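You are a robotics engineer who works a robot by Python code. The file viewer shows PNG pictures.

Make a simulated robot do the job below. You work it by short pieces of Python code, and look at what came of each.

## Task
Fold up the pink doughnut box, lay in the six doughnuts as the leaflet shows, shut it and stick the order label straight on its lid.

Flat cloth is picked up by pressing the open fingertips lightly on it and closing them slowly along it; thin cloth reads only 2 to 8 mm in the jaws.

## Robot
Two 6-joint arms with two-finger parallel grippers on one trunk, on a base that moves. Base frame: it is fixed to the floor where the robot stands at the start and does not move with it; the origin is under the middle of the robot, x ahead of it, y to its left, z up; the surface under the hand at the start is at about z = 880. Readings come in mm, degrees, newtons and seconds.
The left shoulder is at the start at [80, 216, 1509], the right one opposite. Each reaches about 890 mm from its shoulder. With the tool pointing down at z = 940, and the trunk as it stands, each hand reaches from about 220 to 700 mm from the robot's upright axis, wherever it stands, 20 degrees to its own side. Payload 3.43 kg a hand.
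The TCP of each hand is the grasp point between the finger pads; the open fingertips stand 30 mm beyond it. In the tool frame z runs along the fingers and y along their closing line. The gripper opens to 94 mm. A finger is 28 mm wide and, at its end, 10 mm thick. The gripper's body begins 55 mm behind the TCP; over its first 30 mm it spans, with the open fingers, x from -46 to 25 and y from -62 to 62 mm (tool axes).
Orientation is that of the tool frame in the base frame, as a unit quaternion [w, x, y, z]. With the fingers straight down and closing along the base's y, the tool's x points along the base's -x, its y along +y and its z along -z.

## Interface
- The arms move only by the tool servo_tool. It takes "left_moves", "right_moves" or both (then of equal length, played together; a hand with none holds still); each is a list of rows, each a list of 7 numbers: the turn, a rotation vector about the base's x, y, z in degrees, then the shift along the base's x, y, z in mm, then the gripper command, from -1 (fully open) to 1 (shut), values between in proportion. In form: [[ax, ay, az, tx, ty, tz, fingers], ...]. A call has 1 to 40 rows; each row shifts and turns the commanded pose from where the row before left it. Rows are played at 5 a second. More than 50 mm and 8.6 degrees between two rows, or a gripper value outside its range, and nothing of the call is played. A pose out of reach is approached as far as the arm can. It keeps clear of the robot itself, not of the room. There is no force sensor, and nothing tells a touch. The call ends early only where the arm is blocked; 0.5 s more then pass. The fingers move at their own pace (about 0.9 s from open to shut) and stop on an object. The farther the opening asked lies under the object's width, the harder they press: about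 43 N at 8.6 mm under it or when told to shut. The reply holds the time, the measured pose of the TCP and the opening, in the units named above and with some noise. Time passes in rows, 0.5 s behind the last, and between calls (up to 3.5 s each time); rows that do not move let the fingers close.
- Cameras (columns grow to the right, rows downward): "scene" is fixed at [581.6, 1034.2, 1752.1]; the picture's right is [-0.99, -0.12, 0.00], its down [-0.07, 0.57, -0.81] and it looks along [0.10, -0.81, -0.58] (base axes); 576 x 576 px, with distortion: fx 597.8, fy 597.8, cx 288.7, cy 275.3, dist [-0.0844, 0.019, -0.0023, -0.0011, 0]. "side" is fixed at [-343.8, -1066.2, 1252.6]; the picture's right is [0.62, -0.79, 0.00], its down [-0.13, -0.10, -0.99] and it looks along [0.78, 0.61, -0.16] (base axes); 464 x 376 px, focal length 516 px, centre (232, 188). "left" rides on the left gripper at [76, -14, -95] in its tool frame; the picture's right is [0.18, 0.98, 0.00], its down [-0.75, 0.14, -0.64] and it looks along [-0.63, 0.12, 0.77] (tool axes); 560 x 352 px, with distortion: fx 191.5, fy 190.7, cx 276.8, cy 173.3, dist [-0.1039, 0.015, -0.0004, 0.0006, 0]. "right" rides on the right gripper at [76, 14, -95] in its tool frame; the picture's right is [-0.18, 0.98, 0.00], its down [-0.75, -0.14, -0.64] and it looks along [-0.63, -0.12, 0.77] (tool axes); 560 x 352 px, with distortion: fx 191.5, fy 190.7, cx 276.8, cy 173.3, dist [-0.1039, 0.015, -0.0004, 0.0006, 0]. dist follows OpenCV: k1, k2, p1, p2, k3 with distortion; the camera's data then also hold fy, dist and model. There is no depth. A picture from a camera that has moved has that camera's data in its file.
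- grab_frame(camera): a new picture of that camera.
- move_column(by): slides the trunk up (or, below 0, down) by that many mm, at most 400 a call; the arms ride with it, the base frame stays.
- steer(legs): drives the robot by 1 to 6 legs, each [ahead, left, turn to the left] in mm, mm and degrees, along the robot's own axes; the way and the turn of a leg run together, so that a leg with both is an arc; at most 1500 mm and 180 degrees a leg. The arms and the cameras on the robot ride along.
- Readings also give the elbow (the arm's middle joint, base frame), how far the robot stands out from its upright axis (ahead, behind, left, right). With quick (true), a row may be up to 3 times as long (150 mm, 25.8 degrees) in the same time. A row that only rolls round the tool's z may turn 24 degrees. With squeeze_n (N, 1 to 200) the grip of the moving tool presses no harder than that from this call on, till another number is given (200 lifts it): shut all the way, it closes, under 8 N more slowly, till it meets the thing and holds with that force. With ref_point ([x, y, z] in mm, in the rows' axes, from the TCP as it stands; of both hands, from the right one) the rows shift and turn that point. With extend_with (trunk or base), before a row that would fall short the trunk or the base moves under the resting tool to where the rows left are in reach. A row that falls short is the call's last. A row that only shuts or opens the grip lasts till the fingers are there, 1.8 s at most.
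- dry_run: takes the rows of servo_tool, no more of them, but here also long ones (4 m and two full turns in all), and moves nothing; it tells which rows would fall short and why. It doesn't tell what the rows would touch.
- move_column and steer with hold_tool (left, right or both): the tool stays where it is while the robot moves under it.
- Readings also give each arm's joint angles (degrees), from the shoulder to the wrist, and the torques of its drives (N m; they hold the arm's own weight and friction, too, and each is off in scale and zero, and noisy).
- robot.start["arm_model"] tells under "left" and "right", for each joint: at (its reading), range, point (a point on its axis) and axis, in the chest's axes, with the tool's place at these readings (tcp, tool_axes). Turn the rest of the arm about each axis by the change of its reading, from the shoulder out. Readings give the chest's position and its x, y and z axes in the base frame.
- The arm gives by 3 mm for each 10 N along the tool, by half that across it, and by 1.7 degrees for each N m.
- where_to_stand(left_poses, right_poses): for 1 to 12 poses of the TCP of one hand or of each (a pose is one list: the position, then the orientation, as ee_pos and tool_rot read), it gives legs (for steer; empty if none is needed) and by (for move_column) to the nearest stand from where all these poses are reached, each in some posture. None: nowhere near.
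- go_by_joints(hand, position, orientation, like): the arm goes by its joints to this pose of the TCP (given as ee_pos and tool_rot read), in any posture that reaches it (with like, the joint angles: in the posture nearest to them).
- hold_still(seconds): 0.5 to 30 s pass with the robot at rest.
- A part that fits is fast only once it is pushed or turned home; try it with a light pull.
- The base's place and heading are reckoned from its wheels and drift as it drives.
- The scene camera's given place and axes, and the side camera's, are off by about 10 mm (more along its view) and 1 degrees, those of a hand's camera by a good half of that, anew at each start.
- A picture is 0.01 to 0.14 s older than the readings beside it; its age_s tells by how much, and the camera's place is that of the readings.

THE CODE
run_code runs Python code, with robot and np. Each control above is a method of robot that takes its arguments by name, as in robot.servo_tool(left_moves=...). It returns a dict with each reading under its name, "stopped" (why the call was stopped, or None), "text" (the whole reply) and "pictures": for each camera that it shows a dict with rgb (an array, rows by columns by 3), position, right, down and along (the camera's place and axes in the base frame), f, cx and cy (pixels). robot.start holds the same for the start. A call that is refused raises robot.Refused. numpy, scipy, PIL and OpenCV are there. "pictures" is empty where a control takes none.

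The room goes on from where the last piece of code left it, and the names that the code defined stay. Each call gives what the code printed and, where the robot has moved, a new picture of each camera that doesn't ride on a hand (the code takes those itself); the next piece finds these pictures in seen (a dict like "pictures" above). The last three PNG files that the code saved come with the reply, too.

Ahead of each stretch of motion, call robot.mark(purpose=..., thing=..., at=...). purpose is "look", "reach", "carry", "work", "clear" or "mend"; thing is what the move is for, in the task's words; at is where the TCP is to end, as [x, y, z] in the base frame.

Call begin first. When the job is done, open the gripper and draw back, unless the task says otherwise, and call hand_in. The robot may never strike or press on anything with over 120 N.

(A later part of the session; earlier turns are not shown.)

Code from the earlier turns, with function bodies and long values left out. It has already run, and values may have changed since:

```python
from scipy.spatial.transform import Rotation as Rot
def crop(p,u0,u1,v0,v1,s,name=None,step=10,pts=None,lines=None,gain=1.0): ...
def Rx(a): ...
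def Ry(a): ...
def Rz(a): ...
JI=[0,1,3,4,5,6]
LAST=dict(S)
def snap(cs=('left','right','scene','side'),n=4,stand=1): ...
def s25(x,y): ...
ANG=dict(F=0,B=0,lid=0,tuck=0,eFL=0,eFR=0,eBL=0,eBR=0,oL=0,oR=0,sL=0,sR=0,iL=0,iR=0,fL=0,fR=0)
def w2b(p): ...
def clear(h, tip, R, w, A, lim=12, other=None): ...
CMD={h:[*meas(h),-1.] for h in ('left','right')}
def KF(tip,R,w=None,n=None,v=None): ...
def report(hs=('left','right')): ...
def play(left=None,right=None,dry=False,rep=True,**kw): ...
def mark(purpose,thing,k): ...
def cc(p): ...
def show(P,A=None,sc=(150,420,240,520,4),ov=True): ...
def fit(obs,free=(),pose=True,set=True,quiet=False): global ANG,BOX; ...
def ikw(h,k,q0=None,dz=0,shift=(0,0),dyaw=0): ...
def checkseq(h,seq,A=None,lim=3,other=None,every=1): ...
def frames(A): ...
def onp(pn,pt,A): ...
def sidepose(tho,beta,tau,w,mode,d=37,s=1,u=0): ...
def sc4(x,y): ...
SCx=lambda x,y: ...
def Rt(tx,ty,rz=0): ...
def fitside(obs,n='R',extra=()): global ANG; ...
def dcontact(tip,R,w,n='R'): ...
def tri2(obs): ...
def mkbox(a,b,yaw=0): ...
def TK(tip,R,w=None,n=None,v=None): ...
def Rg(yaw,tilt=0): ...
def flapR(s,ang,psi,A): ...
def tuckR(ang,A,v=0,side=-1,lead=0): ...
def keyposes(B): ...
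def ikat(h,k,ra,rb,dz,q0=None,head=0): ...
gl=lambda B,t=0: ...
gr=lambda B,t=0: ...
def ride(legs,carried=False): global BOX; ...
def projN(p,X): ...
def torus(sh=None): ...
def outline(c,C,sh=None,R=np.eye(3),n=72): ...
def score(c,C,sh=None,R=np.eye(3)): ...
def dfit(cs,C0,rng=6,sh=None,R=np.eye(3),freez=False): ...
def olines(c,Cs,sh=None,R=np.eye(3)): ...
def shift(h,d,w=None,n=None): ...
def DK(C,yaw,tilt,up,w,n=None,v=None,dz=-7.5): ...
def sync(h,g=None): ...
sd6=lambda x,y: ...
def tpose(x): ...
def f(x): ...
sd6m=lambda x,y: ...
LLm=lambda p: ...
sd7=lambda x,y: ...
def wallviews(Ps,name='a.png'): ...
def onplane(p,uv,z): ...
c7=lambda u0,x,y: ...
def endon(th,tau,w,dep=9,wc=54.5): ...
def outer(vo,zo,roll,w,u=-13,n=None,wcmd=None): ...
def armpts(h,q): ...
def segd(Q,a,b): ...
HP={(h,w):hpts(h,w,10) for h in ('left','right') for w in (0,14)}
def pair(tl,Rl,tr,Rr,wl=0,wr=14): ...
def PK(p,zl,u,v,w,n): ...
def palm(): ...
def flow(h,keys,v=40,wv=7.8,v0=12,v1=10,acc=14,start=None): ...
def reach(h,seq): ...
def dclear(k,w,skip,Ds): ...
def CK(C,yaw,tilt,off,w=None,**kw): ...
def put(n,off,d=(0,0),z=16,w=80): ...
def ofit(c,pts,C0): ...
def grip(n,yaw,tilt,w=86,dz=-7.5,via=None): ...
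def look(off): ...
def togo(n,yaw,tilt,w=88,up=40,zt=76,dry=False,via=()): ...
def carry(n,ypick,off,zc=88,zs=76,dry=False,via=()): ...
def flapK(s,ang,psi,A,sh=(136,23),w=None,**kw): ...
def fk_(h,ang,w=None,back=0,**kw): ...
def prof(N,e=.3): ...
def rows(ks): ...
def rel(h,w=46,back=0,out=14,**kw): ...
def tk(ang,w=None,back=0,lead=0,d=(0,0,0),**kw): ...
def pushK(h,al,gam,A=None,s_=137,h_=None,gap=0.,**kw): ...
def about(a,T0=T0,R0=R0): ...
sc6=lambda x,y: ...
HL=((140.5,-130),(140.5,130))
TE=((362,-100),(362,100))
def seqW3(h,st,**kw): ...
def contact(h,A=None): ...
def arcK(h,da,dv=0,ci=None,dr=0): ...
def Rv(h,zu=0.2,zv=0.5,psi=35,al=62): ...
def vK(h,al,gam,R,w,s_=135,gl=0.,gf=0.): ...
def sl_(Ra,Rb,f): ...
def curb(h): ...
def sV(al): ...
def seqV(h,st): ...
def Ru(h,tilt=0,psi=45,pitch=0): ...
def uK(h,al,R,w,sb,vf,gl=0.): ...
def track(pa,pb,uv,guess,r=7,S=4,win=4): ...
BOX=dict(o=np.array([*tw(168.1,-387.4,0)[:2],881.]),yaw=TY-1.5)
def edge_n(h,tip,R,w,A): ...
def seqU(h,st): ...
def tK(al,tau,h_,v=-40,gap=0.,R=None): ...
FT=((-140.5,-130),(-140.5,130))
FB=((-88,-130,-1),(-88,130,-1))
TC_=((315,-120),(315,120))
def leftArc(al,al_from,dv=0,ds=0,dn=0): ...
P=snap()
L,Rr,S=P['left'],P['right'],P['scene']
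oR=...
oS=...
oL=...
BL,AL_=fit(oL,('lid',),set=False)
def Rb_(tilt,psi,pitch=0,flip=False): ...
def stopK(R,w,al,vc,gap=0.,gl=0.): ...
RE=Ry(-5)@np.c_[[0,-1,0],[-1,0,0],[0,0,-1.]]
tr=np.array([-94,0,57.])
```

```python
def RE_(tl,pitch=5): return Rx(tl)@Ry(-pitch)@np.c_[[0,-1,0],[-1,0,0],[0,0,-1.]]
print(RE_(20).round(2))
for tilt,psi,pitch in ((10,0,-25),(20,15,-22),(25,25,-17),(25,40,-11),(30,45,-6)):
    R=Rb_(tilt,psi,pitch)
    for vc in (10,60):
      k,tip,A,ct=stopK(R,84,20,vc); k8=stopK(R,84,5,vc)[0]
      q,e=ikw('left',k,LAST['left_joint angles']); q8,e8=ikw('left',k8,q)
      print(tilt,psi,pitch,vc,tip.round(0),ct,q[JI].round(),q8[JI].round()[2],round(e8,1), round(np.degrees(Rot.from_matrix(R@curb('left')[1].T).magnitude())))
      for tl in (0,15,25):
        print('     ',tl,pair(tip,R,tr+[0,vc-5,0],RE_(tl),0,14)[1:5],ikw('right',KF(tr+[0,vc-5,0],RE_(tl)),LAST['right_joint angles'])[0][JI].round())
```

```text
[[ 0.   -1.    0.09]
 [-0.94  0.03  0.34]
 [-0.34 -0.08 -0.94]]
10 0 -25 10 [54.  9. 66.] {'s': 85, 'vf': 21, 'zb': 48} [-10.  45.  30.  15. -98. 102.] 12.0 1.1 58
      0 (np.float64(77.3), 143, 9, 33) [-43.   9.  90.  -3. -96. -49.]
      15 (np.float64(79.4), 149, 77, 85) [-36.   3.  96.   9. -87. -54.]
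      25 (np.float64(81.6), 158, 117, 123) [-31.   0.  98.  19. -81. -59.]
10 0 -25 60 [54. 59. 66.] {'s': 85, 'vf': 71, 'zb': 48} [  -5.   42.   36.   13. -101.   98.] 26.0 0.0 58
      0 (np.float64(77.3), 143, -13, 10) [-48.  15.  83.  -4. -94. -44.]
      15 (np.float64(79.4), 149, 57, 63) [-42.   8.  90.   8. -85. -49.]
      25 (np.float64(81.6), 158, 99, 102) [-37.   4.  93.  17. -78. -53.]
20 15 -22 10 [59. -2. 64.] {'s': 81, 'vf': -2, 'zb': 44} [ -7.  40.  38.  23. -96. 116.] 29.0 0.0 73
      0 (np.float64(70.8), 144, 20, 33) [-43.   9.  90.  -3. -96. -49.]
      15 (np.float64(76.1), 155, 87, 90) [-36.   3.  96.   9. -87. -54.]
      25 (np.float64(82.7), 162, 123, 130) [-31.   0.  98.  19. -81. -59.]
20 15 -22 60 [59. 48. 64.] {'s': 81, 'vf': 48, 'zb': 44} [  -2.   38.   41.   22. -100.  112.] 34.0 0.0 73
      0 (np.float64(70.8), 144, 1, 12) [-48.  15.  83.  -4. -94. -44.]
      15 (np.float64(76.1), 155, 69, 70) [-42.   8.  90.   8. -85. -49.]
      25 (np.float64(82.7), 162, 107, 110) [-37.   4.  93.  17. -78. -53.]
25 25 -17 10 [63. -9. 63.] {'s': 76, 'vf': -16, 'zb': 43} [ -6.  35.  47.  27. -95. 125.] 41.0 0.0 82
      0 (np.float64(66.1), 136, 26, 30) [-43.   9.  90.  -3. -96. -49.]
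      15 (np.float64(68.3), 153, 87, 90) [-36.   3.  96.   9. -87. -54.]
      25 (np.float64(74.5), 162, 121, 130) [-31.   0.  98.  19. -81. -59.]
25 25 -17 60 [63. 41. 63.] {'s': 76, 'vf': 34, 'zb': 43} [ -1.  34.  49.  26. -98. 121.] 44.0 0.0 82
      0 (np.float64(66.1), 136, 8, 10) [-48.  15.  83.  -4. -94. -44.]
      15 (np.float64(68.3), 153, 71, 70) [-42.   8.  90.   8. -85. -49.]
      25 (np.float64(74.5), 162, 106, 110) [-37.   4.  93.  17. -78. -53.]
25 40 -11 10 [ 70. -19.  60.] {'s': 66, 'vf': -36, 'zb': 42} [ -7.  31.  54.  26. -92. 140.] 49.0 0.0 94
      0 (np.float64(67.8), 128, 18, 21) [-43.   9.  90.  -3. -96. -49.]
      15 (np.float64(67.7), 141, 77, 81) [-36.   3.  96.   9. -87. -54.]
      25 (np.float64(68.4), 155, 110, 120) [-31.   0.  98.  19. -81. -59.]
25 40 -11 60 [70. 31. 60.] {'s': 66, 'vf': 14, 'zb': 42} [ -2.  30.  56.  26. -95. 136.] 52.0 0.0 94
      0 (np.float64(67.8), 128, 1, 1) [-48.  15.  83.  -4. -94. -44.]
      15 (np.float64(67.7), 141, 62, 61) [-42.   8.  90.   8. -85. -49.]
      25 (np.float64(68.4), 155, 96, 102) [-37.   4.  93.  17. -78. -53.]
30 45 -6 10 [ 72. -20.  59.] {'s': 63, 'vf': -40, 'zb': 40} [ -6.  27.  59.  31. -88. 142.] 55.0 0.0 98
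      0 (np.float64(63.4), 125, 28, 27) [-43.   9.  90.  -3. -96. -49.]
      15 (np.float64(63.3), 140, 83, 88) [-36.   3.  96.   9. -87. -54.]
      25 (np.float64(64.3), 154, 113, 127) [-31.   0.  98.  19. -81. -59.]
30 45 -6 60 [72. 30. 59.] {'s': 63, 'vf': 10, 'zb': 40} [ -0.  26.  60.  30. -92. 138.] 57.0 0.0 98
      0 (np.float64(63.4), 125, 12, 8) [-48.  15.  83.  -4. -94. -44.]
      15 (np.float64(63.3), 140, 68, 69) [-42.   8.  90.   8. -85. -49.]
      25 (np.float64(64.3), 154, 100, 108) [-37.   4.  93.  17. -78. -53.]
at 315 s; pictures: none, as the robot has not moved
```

```python
RS=Rb_(20,15,-22); WS=84; DOL=np.array([-3,2,0.])
k,tip,A,ct=stopK(RS,WS,21,0,gap=4,gl=0); print(tip,ct)
kS=KF(tip+DOL,RS,WS); t0,R0=curb('left')
k1=KF(t0+[8,-4,36],sl_(R0,RS,.15),66); k1['r']=25
k2=KF(tip+DOL+[6,14,42],sl_(R0,RS,.92),WS); k2['r']=25
sL=flow('left',[k1,k2,kS],v=24,v0=9,v1=6,acc=8)
reach('left',sL); tr0,Rr0=curb('right')
checkseq('left',sL,ANG,lim=8,other=('right',tr0,Rr0,0))
print(pair(tip,RS,tr0,Rr0,0,14))
rr=play(sL,None,dry=True)
```

```text
[ 63.1  -12.46  63.93] {'s': 77, 'vf': -12, 'zb': 44}
12 rows; ik err 0.0 q min [  -8.   10.   37.    6. -112.   48.] max [  0.  41.  95.  23. -95. 117.] max step [1. 3. 9. 3. 5. 9.]
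10 [('B', 'tip-', 1.6), ('lid', 'tip-', 2.2)]
11 [('B', 'tip-', 1.3), ('lid', 'tip-', 3.8)]
('body', np.float64(124.6), 229, 78, 96, 0.0, array([ -8.,  42.,  34.,  23., -94., 116.]))
12 rows; every row is in reach
at 315 s; pictures: scene, side
```

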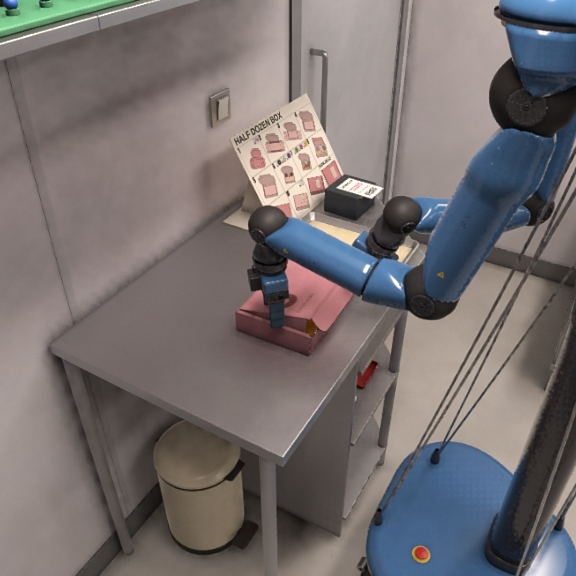

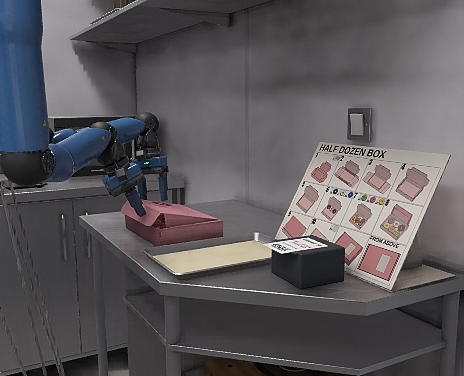

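```python
k2=KF(tip+DOL+[16,14,40],sl_(R0,RS,.92),WS); k2['r']=22
sL=flow('left',[k1,k2,kS],v=24,v0=9,v1=6,acc=8)
checkseq('left',sL,ANG,lim=5,other=('right',tr0,Rr0,0))
RE=RE_(15)
ka=KF([-126,-30,82],sl_(Rr0,RE,.3),0); ka['r']=12
kb=KF([-137,10,66],RE,0)
sR=flow('right',[ka,kb],v=12,v0=6,v1=6,acc=6); reach('right',sR)
for al in (12,16,21): print(al); checkseq('right',sR,dict(ANG,lid=95-al),lim=4)
mark('reach','back wall of the box',sL[-1][0])
r=play(sL,None,rep=False)
mark('mend','tuck flap of the lid',sR[-1][0])
if not r.get('stopped'): r=play(None,sR)
P=snap(); show(P,ANG,sc=(210,390,190,370,6))
```

```text
10 [('B', 'tip-', 3.4), ('lid', 'tip-', 4.2)]
11 [('B', 'tip-', 1.3), ('lid', 'tip-', 3.8)]
7 rows; ik err 0.0 q min [-48.  -6. 104. -16. -89. -49.] max [-41.  -1. 109.   8. -86. -42.] max step [1. 1. 2. 5. 1. 1.]
12
16
0 [('tuck', 'tip+', 1.5), ('tuck', 'tip-', -0.6)]
21
0 [('tuck', 'tip-', -3.6)]
1 [('tuck', 'tip-', 2.7)]
t 319.7 chest z 1506.8
left tip(box) [59.75 -9.51 64.94] meas-cmd [-0.52  0.87  1.1 ] rot [ 0.05 -0.47 -0.25] w 83.3 q [ -8.  40.  39.  23. -96. 117.]
right tip(box) [-136.37   11.12   67.42] meas-cmd [0.66 1.1  1.41] rot [ 0.05  0.09 -0.1 ] w 0.2 q [-41.  -2. 104.   8. -89. -49.]
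at 320 s; pictures: scene, side, a.png, b.png, c.png
```

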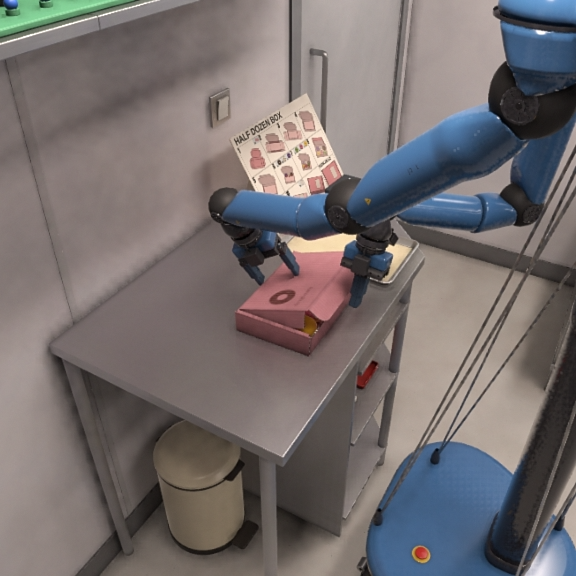

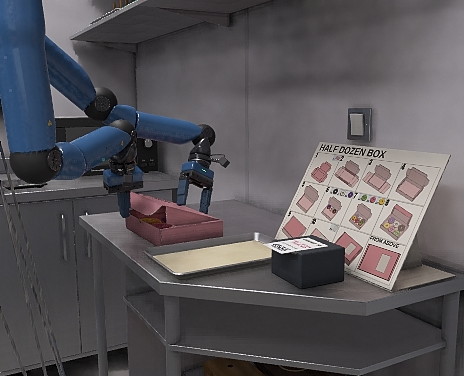

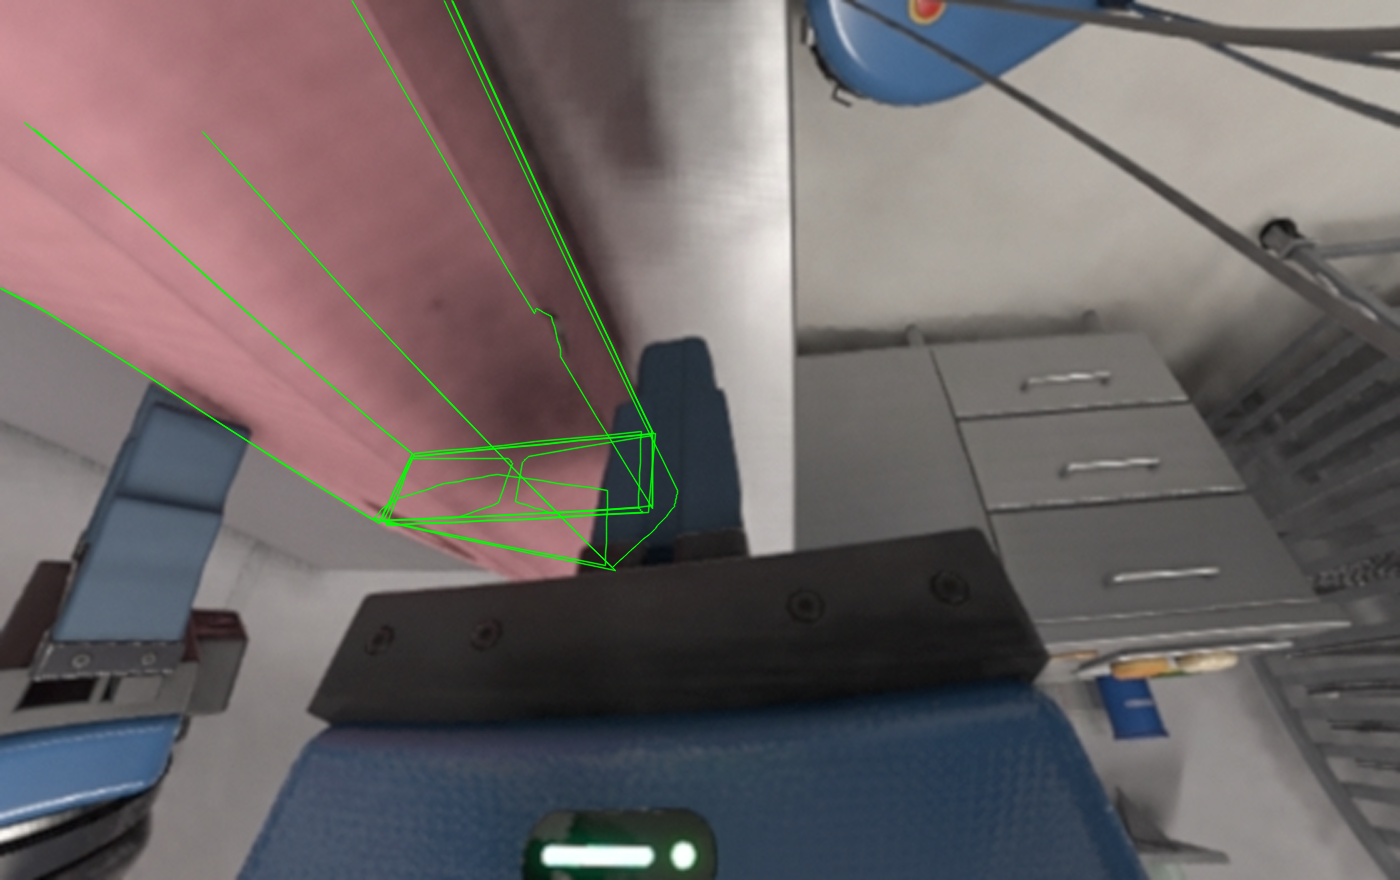

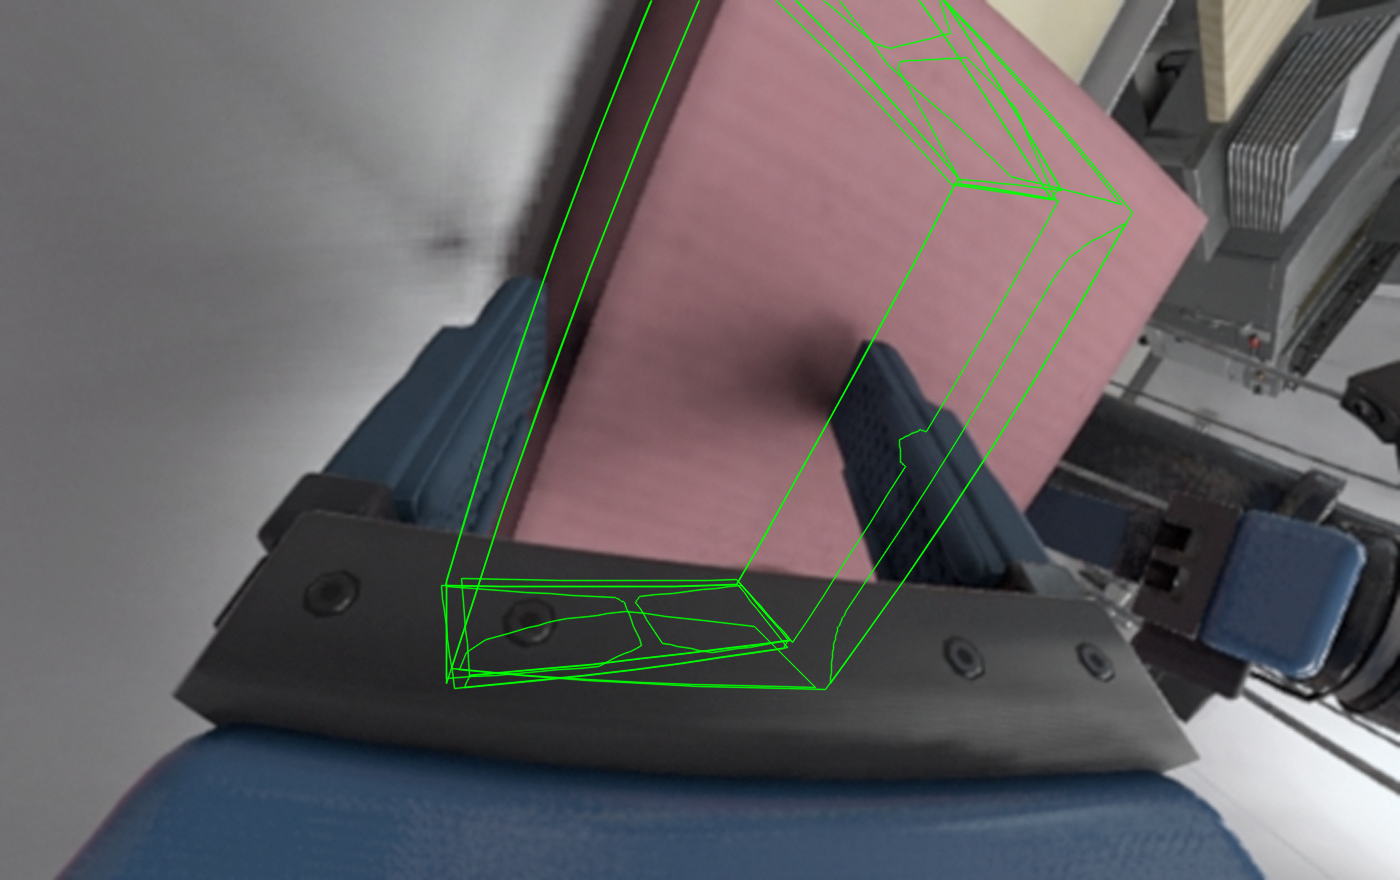

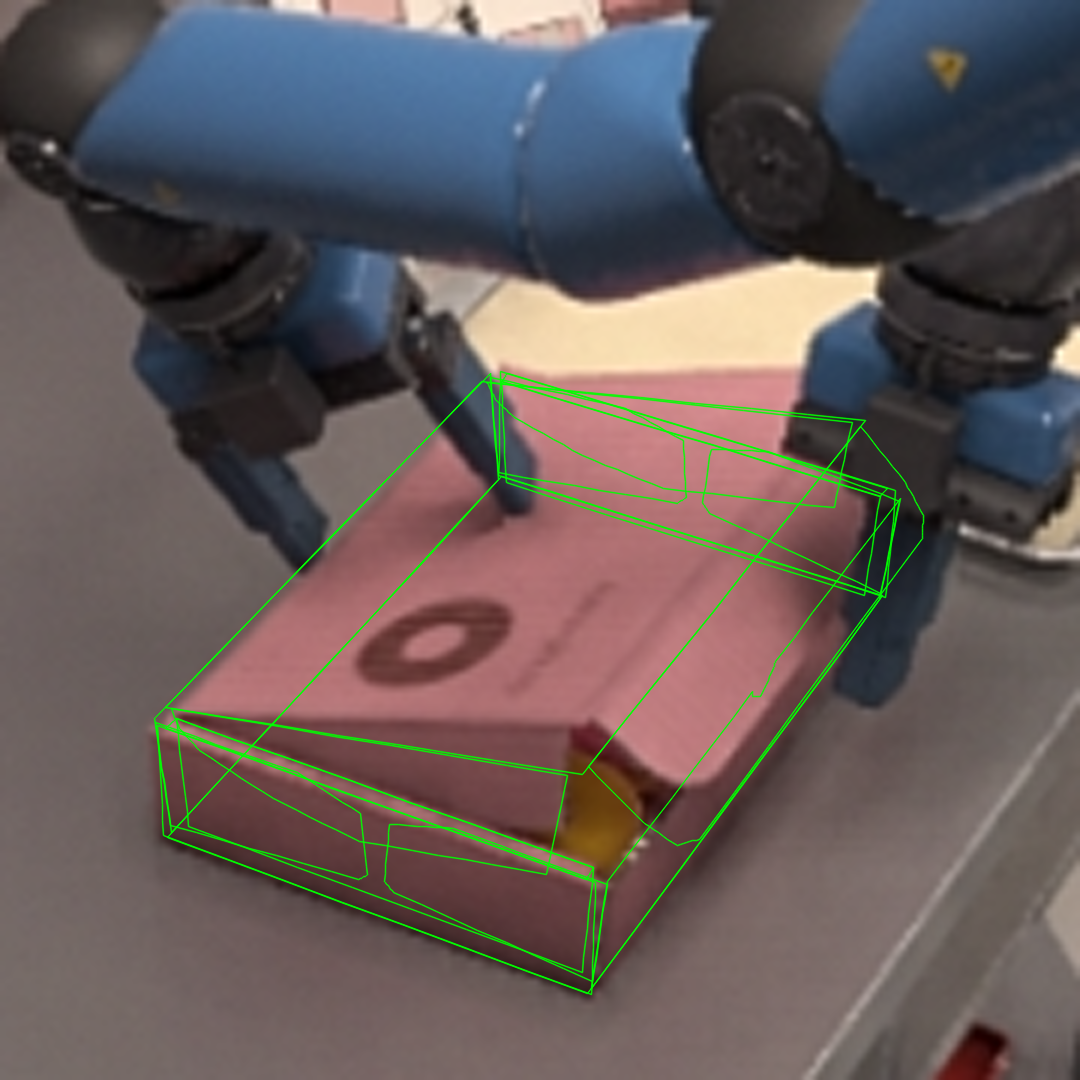

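```python
L,Rr,S=P['left'],P['right'],P['scene']
crop(P['right'],0,300,0,240,4.4,'a.png',step=10,gain=1.3)
crop(P['side'],110,230,160,255,9,'c.png',step=10,gain=1.3)
ANG.update(lid=74.5,tuck=53)
oL=[(L,'B',HL,s25(719,5)),(L,'B',HL,s25(610,270)),(L,'B',HL,s25(515,535)),(L,'lid',(315,-124.5),s25(1207,218)),(L,'lid',TC_,s25(1030,505)),(L,'lid',((143,-124.5),(314,-124.5)),s25(965,5))]
BL,AL_=fit(oL,('lid',),set=False); print('left sees box at',w2b(BL['o']),BL['yaw']-BOX['yaw'])
s6=lambda x,y:((x+.5)/6-.5+210,(y+.5)/6-.5+190)
oS=[(S,'lid',(315,124.5),s6(593,720)),(S,'tuck',TE,s6(725,765)),(S,'tuck',TE,s6(805,655)),(S,'sL',((-85,189),(85,189)),s6(240,756)),(S,'sL',((-85,189),(85,189)),s6(540,857)),(S,'F',(-140.5,130),(311,336.5)),(S,'lid',((143,-124.5),(314,-124.5)),s6(780,370))]
BS,AS=fit(oS,('lid','tuck'),set=False)
```

```text
box table frame [ 172.65 -379.47] 2.59 {'lid': 74.5} sd [0.7 1.3 0.5 0.3]
  res [-0.9  0.2  0.4  0.   0.8 -0.3  1.1]
left sees box at [-5.7   2.97  0.  ] 0.9182806107071535
box table frame [ 175.91 -381.37] 2.84 {'lid': 75.3, 'tuck': 43.6} sd [  3.9   2.2   1.4   1.2 999.8]
  res [-2.   0.8 -0.  -0.3 -0.5 -0.3  2.2  0.3  0.2]
at 320 s; pictures: a.png, c.png
```

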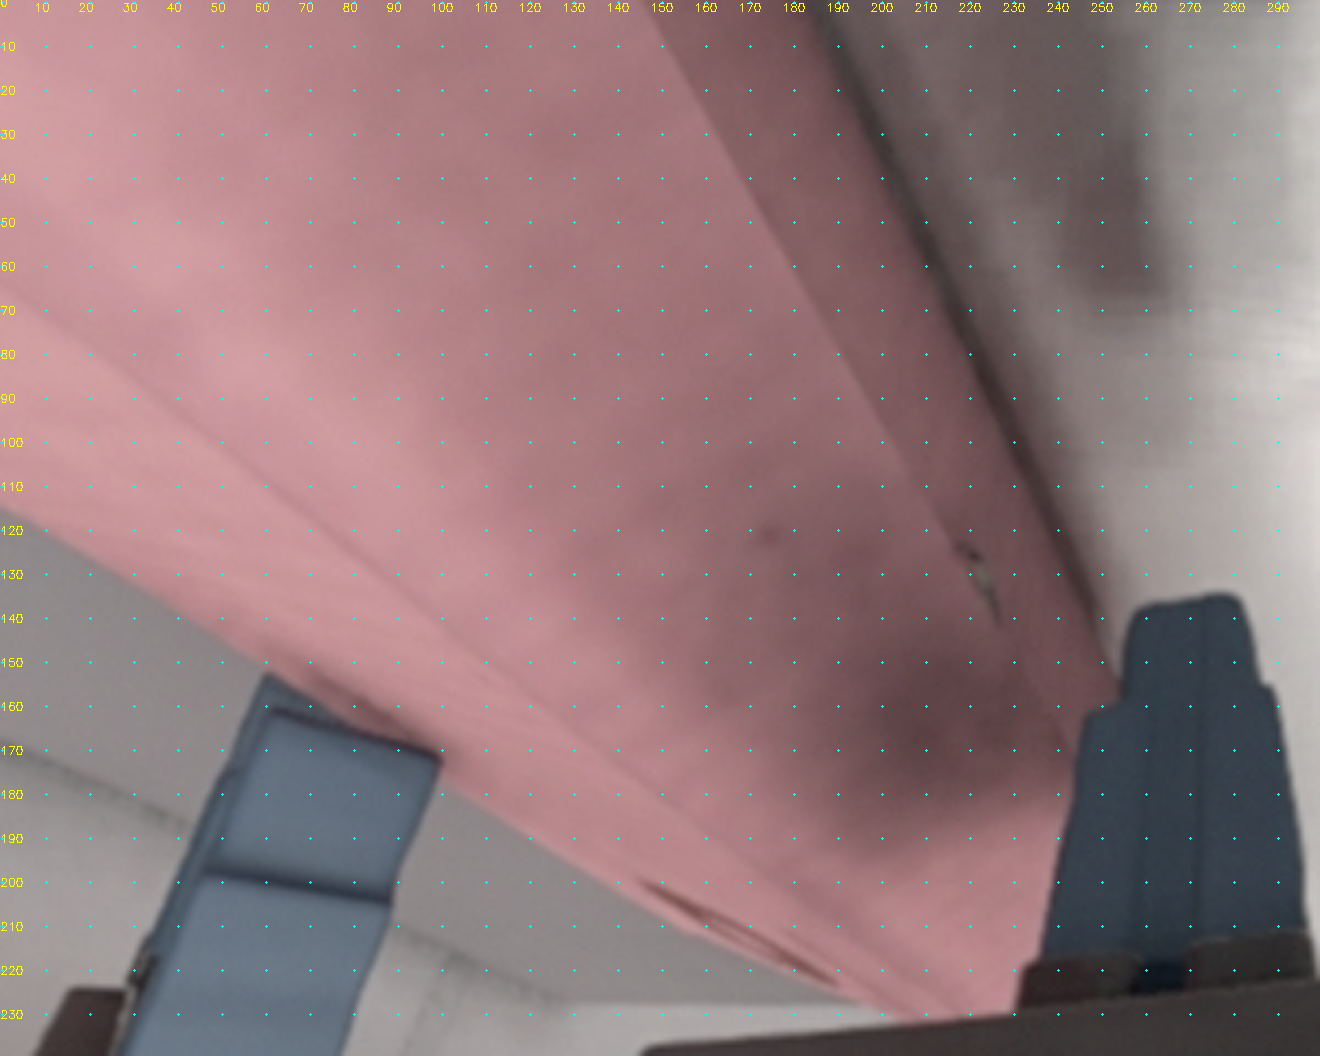

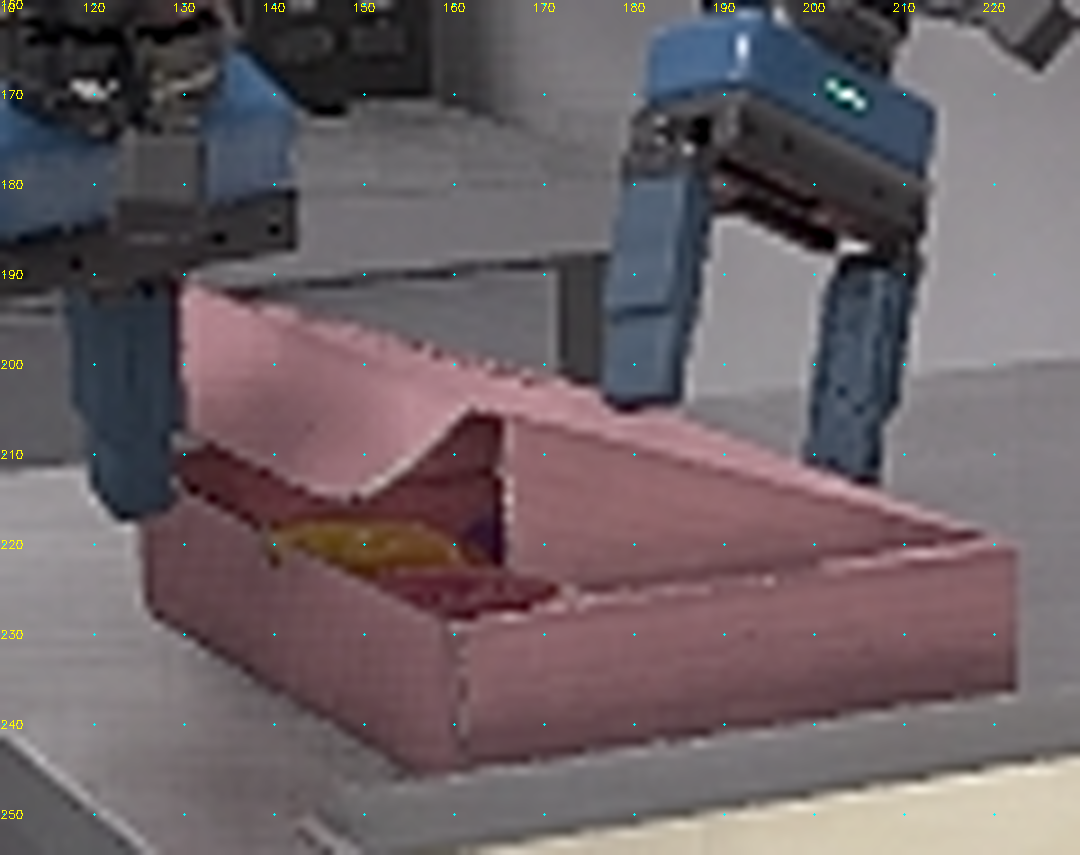

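```python
oR=[(Rr,'tuck',TE,p) for p in ((147,1),(200,98),(242,170))]+[(Rr,'lid',TC_,p) for p in ((10,70),(100,141),(180,198))]+[(Rr,'base',FB,p) for p in ((183,2),(252,153))]+[(Rr,'B',HL,p) for p in ((5,117),(130,195))]
B_,A_=fit(oR,('lid','tuck'),set=False); print('right sees box at',w2b(B_['o']),B_['yaw']-BOX['yaw'],onp('tuck',(362,0),A_)+w2b(B_['o']))
ANG.update(lid=74.5,tuck=53)
def edge(al,tau): return onp('tuck',(362,0),dict(ANG,lid=95-al,tuck=tau))
print([edge(20.5,t).round(1) for t in (53,65,80,92,97)])
def eK(al,tau,up,gap=0.,v=10):
    "the shut fingers' outer face on the tuck's edge, which lies 'up' mm above the tip's centre"
    e=edge(al,tau)+[0,v,0]; tip=e+up*RE[:,2]+(10.4+gap)*RE[:,1]; tip[1]=v
    return KF(tip-[0,0,1.3],RE,0),tip
kr=[]
for tau,up,gap in ((53,10,3),(53,10,0),(62,9.5,0),(72,9,0),(82,8.5,0),(90,8,0),(98,7,0)):
    k,tp=eK(20.5,tau,up,gap); k['r']=3; k['v']=7 if gap else 4; kr.append(k); print(tau,tp.round(1),clear('right',tp,RE,0,dict(ANG,tuck=tau),lim=7))
sR=flow('right',kr,v=7,v0=5,v1=3); reach('right',sR)
t0,R0=curb('left'); sL=flow('left',[KF(t0+[-6,0,2],R0,None)],v=3,v0=3,v1=3)
```

```text
box table frame [ 177.29 -382.3 ] 1.59 {'lid': 75.8, 'tuck': 51.0} sd [ 359.2  933.3    0.6    0.5 1000. ]
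  res [-1.6 -0.5 -0.2  3.3  2.9 -1.4  1.2  0.9  0.5 -0.3]
right sees box at [-1.14  0.    0.  ] -0.08125910484737986 [-113.63    0.     85.1 ]
[array([-110.9,    0. ,   88.2]), array([-104.6,    0. ,   80.3]), array([-94.8,   0. ,  72.6]), array([-85.6,   0. ,  68.4]), array([-81.6,   0. ,  67.3])]
53 [-123.4   10.    77.4] [('tuck', 'tip-', 4.0)]
53 [-120.4   10.    77.7] [('tuck', 'tip-', 1.0)]
62 [-115.9   10.    72.1] [('tuck', 'tip-', 0.9)]
72 [-109.9   10.    66.9] [('tuck', 'tip-', 0.8)]
82 [-102.9   10.    62.7] [('tuck', 'tip-', 0.6), ('tuck', 'fing-', 5.2)]
90 [-96.9  10.   60.4] [('tuck', 'tip-', 0.5), ('tuck', 'fing-', 3.5)]
98 [-90.5  10.   59.5] [('F', 'tip+', 6.4), ('F', 'tip-', 6.7), ('tuck', 'tip-', 0.4), ('tuck', 'fing-', 1.9)]
13 rows; ik err 0.0 q min [-40.  -1.  96.   8. -90. -54.] max [-36.   4. 104.   9. -87. -50.] max step [1. 1. 1. 0. 1. 0.]
at 320 s; pictures: none, as the robot has not moved
```

```python
mark('work','tuck flap of the lid',sR[-1][0])
r=play(sL,sR)
ANG.update(lid=74.5,tuck=96)
P=snap(); show(P,ANG,sc=(210,390,190,370,6))
crop(P['side'],110,230,160,255,9,'b.png',step=10,gain=1.3)
```

```text
t 322.5 chest z 1506.6
left tip(box) [ 55.72 -10.26  67.99] meas-cmd [1.25 0.2  2.2 ] rot [-0.04 -0.82 -0.09] w 83.4 q [ -8.  38.  43.  23. -98. 118.]
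right tip(box) [-93.49  10.02  59.14] meas-cmd [-2.82  0.06  0.97] rot [-0.06  0.3  -0.13] w 0.2 q [-36.   4.  96.   9. -88. -53.]
at 322 s; pictures: scene, side, a.png, c.png, b.png
```

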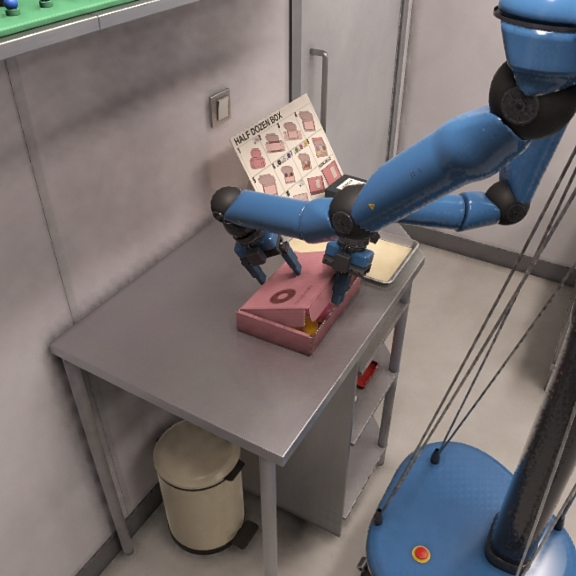

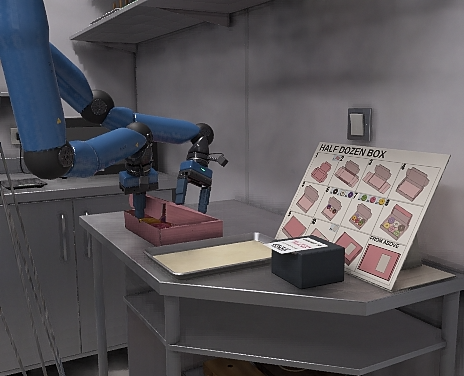

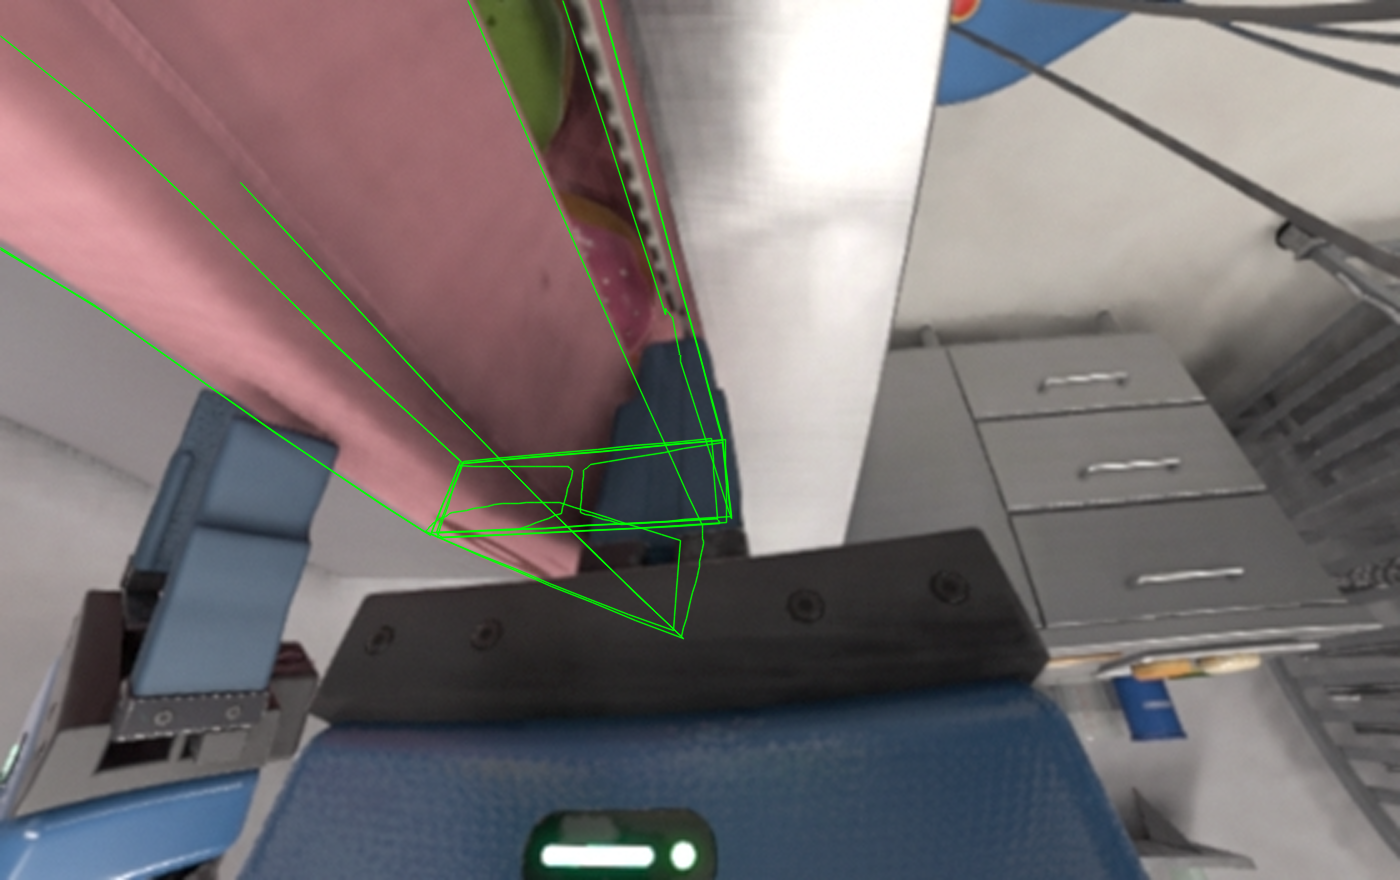

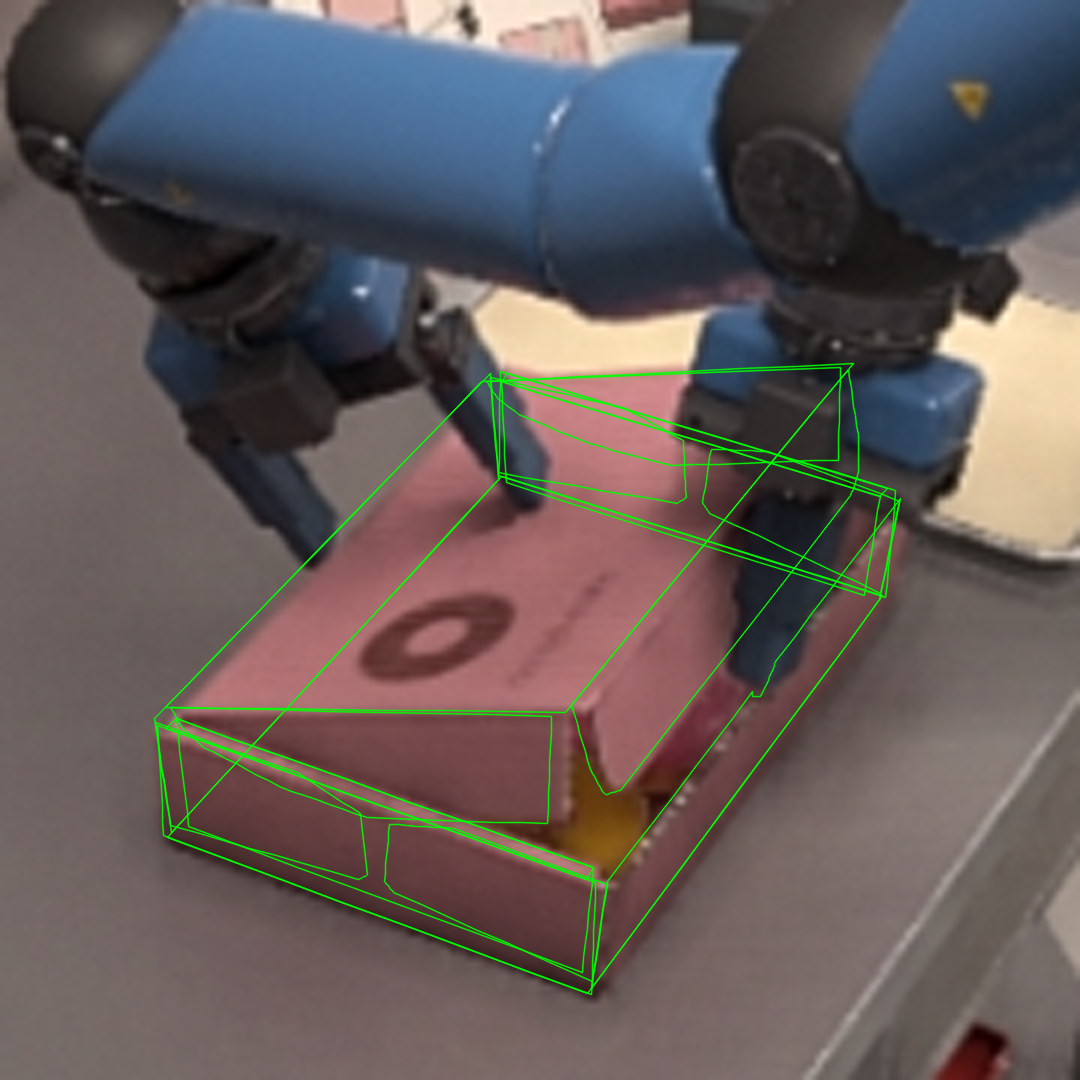

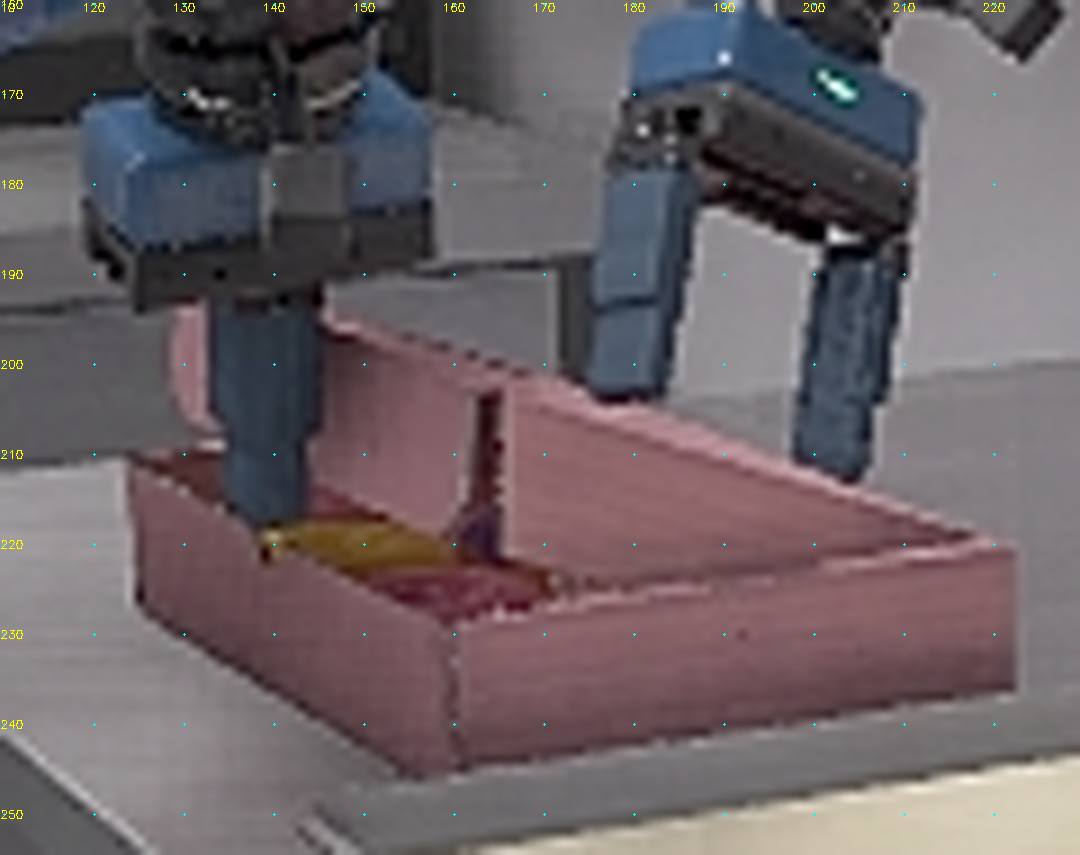

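```python
tl0,Rl0=curb('left'); tr0,Rr0=curb('right'); N=7; gl_=CMD['left'][2]
sL=[(k['T'],k['R'],gl_) for k in [KF(tl0+f*np.array([-1,0,-21]),Rl0) for f in prof(N)]]
sR=[(k['T'],k['R'],1.) for k in [KF(tr0+np.array([-4,0,0.5])*max(0,(f-.45)/.55),Rr0) for f in prof(N)]]
reach('left',sL)
mark('work','lid of the box',sL[-1][0])
r=play(sL,sR)
ANG.update(lid=95-9,tuck=85)
P=snap(); show(P,ANG,sc=(210,390,190,370,6))
crop(P['side'],110,230,160,255,9,'b.png',step=10,gain=1.3)
```

```text
7 rows; ik err 0.0 q min [ -8.  39.  32.  23. -97. 115.] max [ -8.  41.  40.  23. -91. 117.] max step [0. 0. 1. 0. 1. 0.]
t 324.3 chest z 1505.5
left tip(box) [ 55.76 -10.43  56.16] meas-cmd [ 2.69  0.13 11.17] rot [-0.38 -0.06 -0.33] w 85.4 q [ -8.  41.  34.  24. -94. 115.]
right tip(box) [-97.51   9.51  59.02] meas-cmd [-2.76 -0.5   0.35] rot [ 0.02  0.44 -0.09] w 0.2 q [-36.   4.  96.  10. -88. -53.]
at 324 s; pictures: scene, side, a.png, c.png, b.png
```

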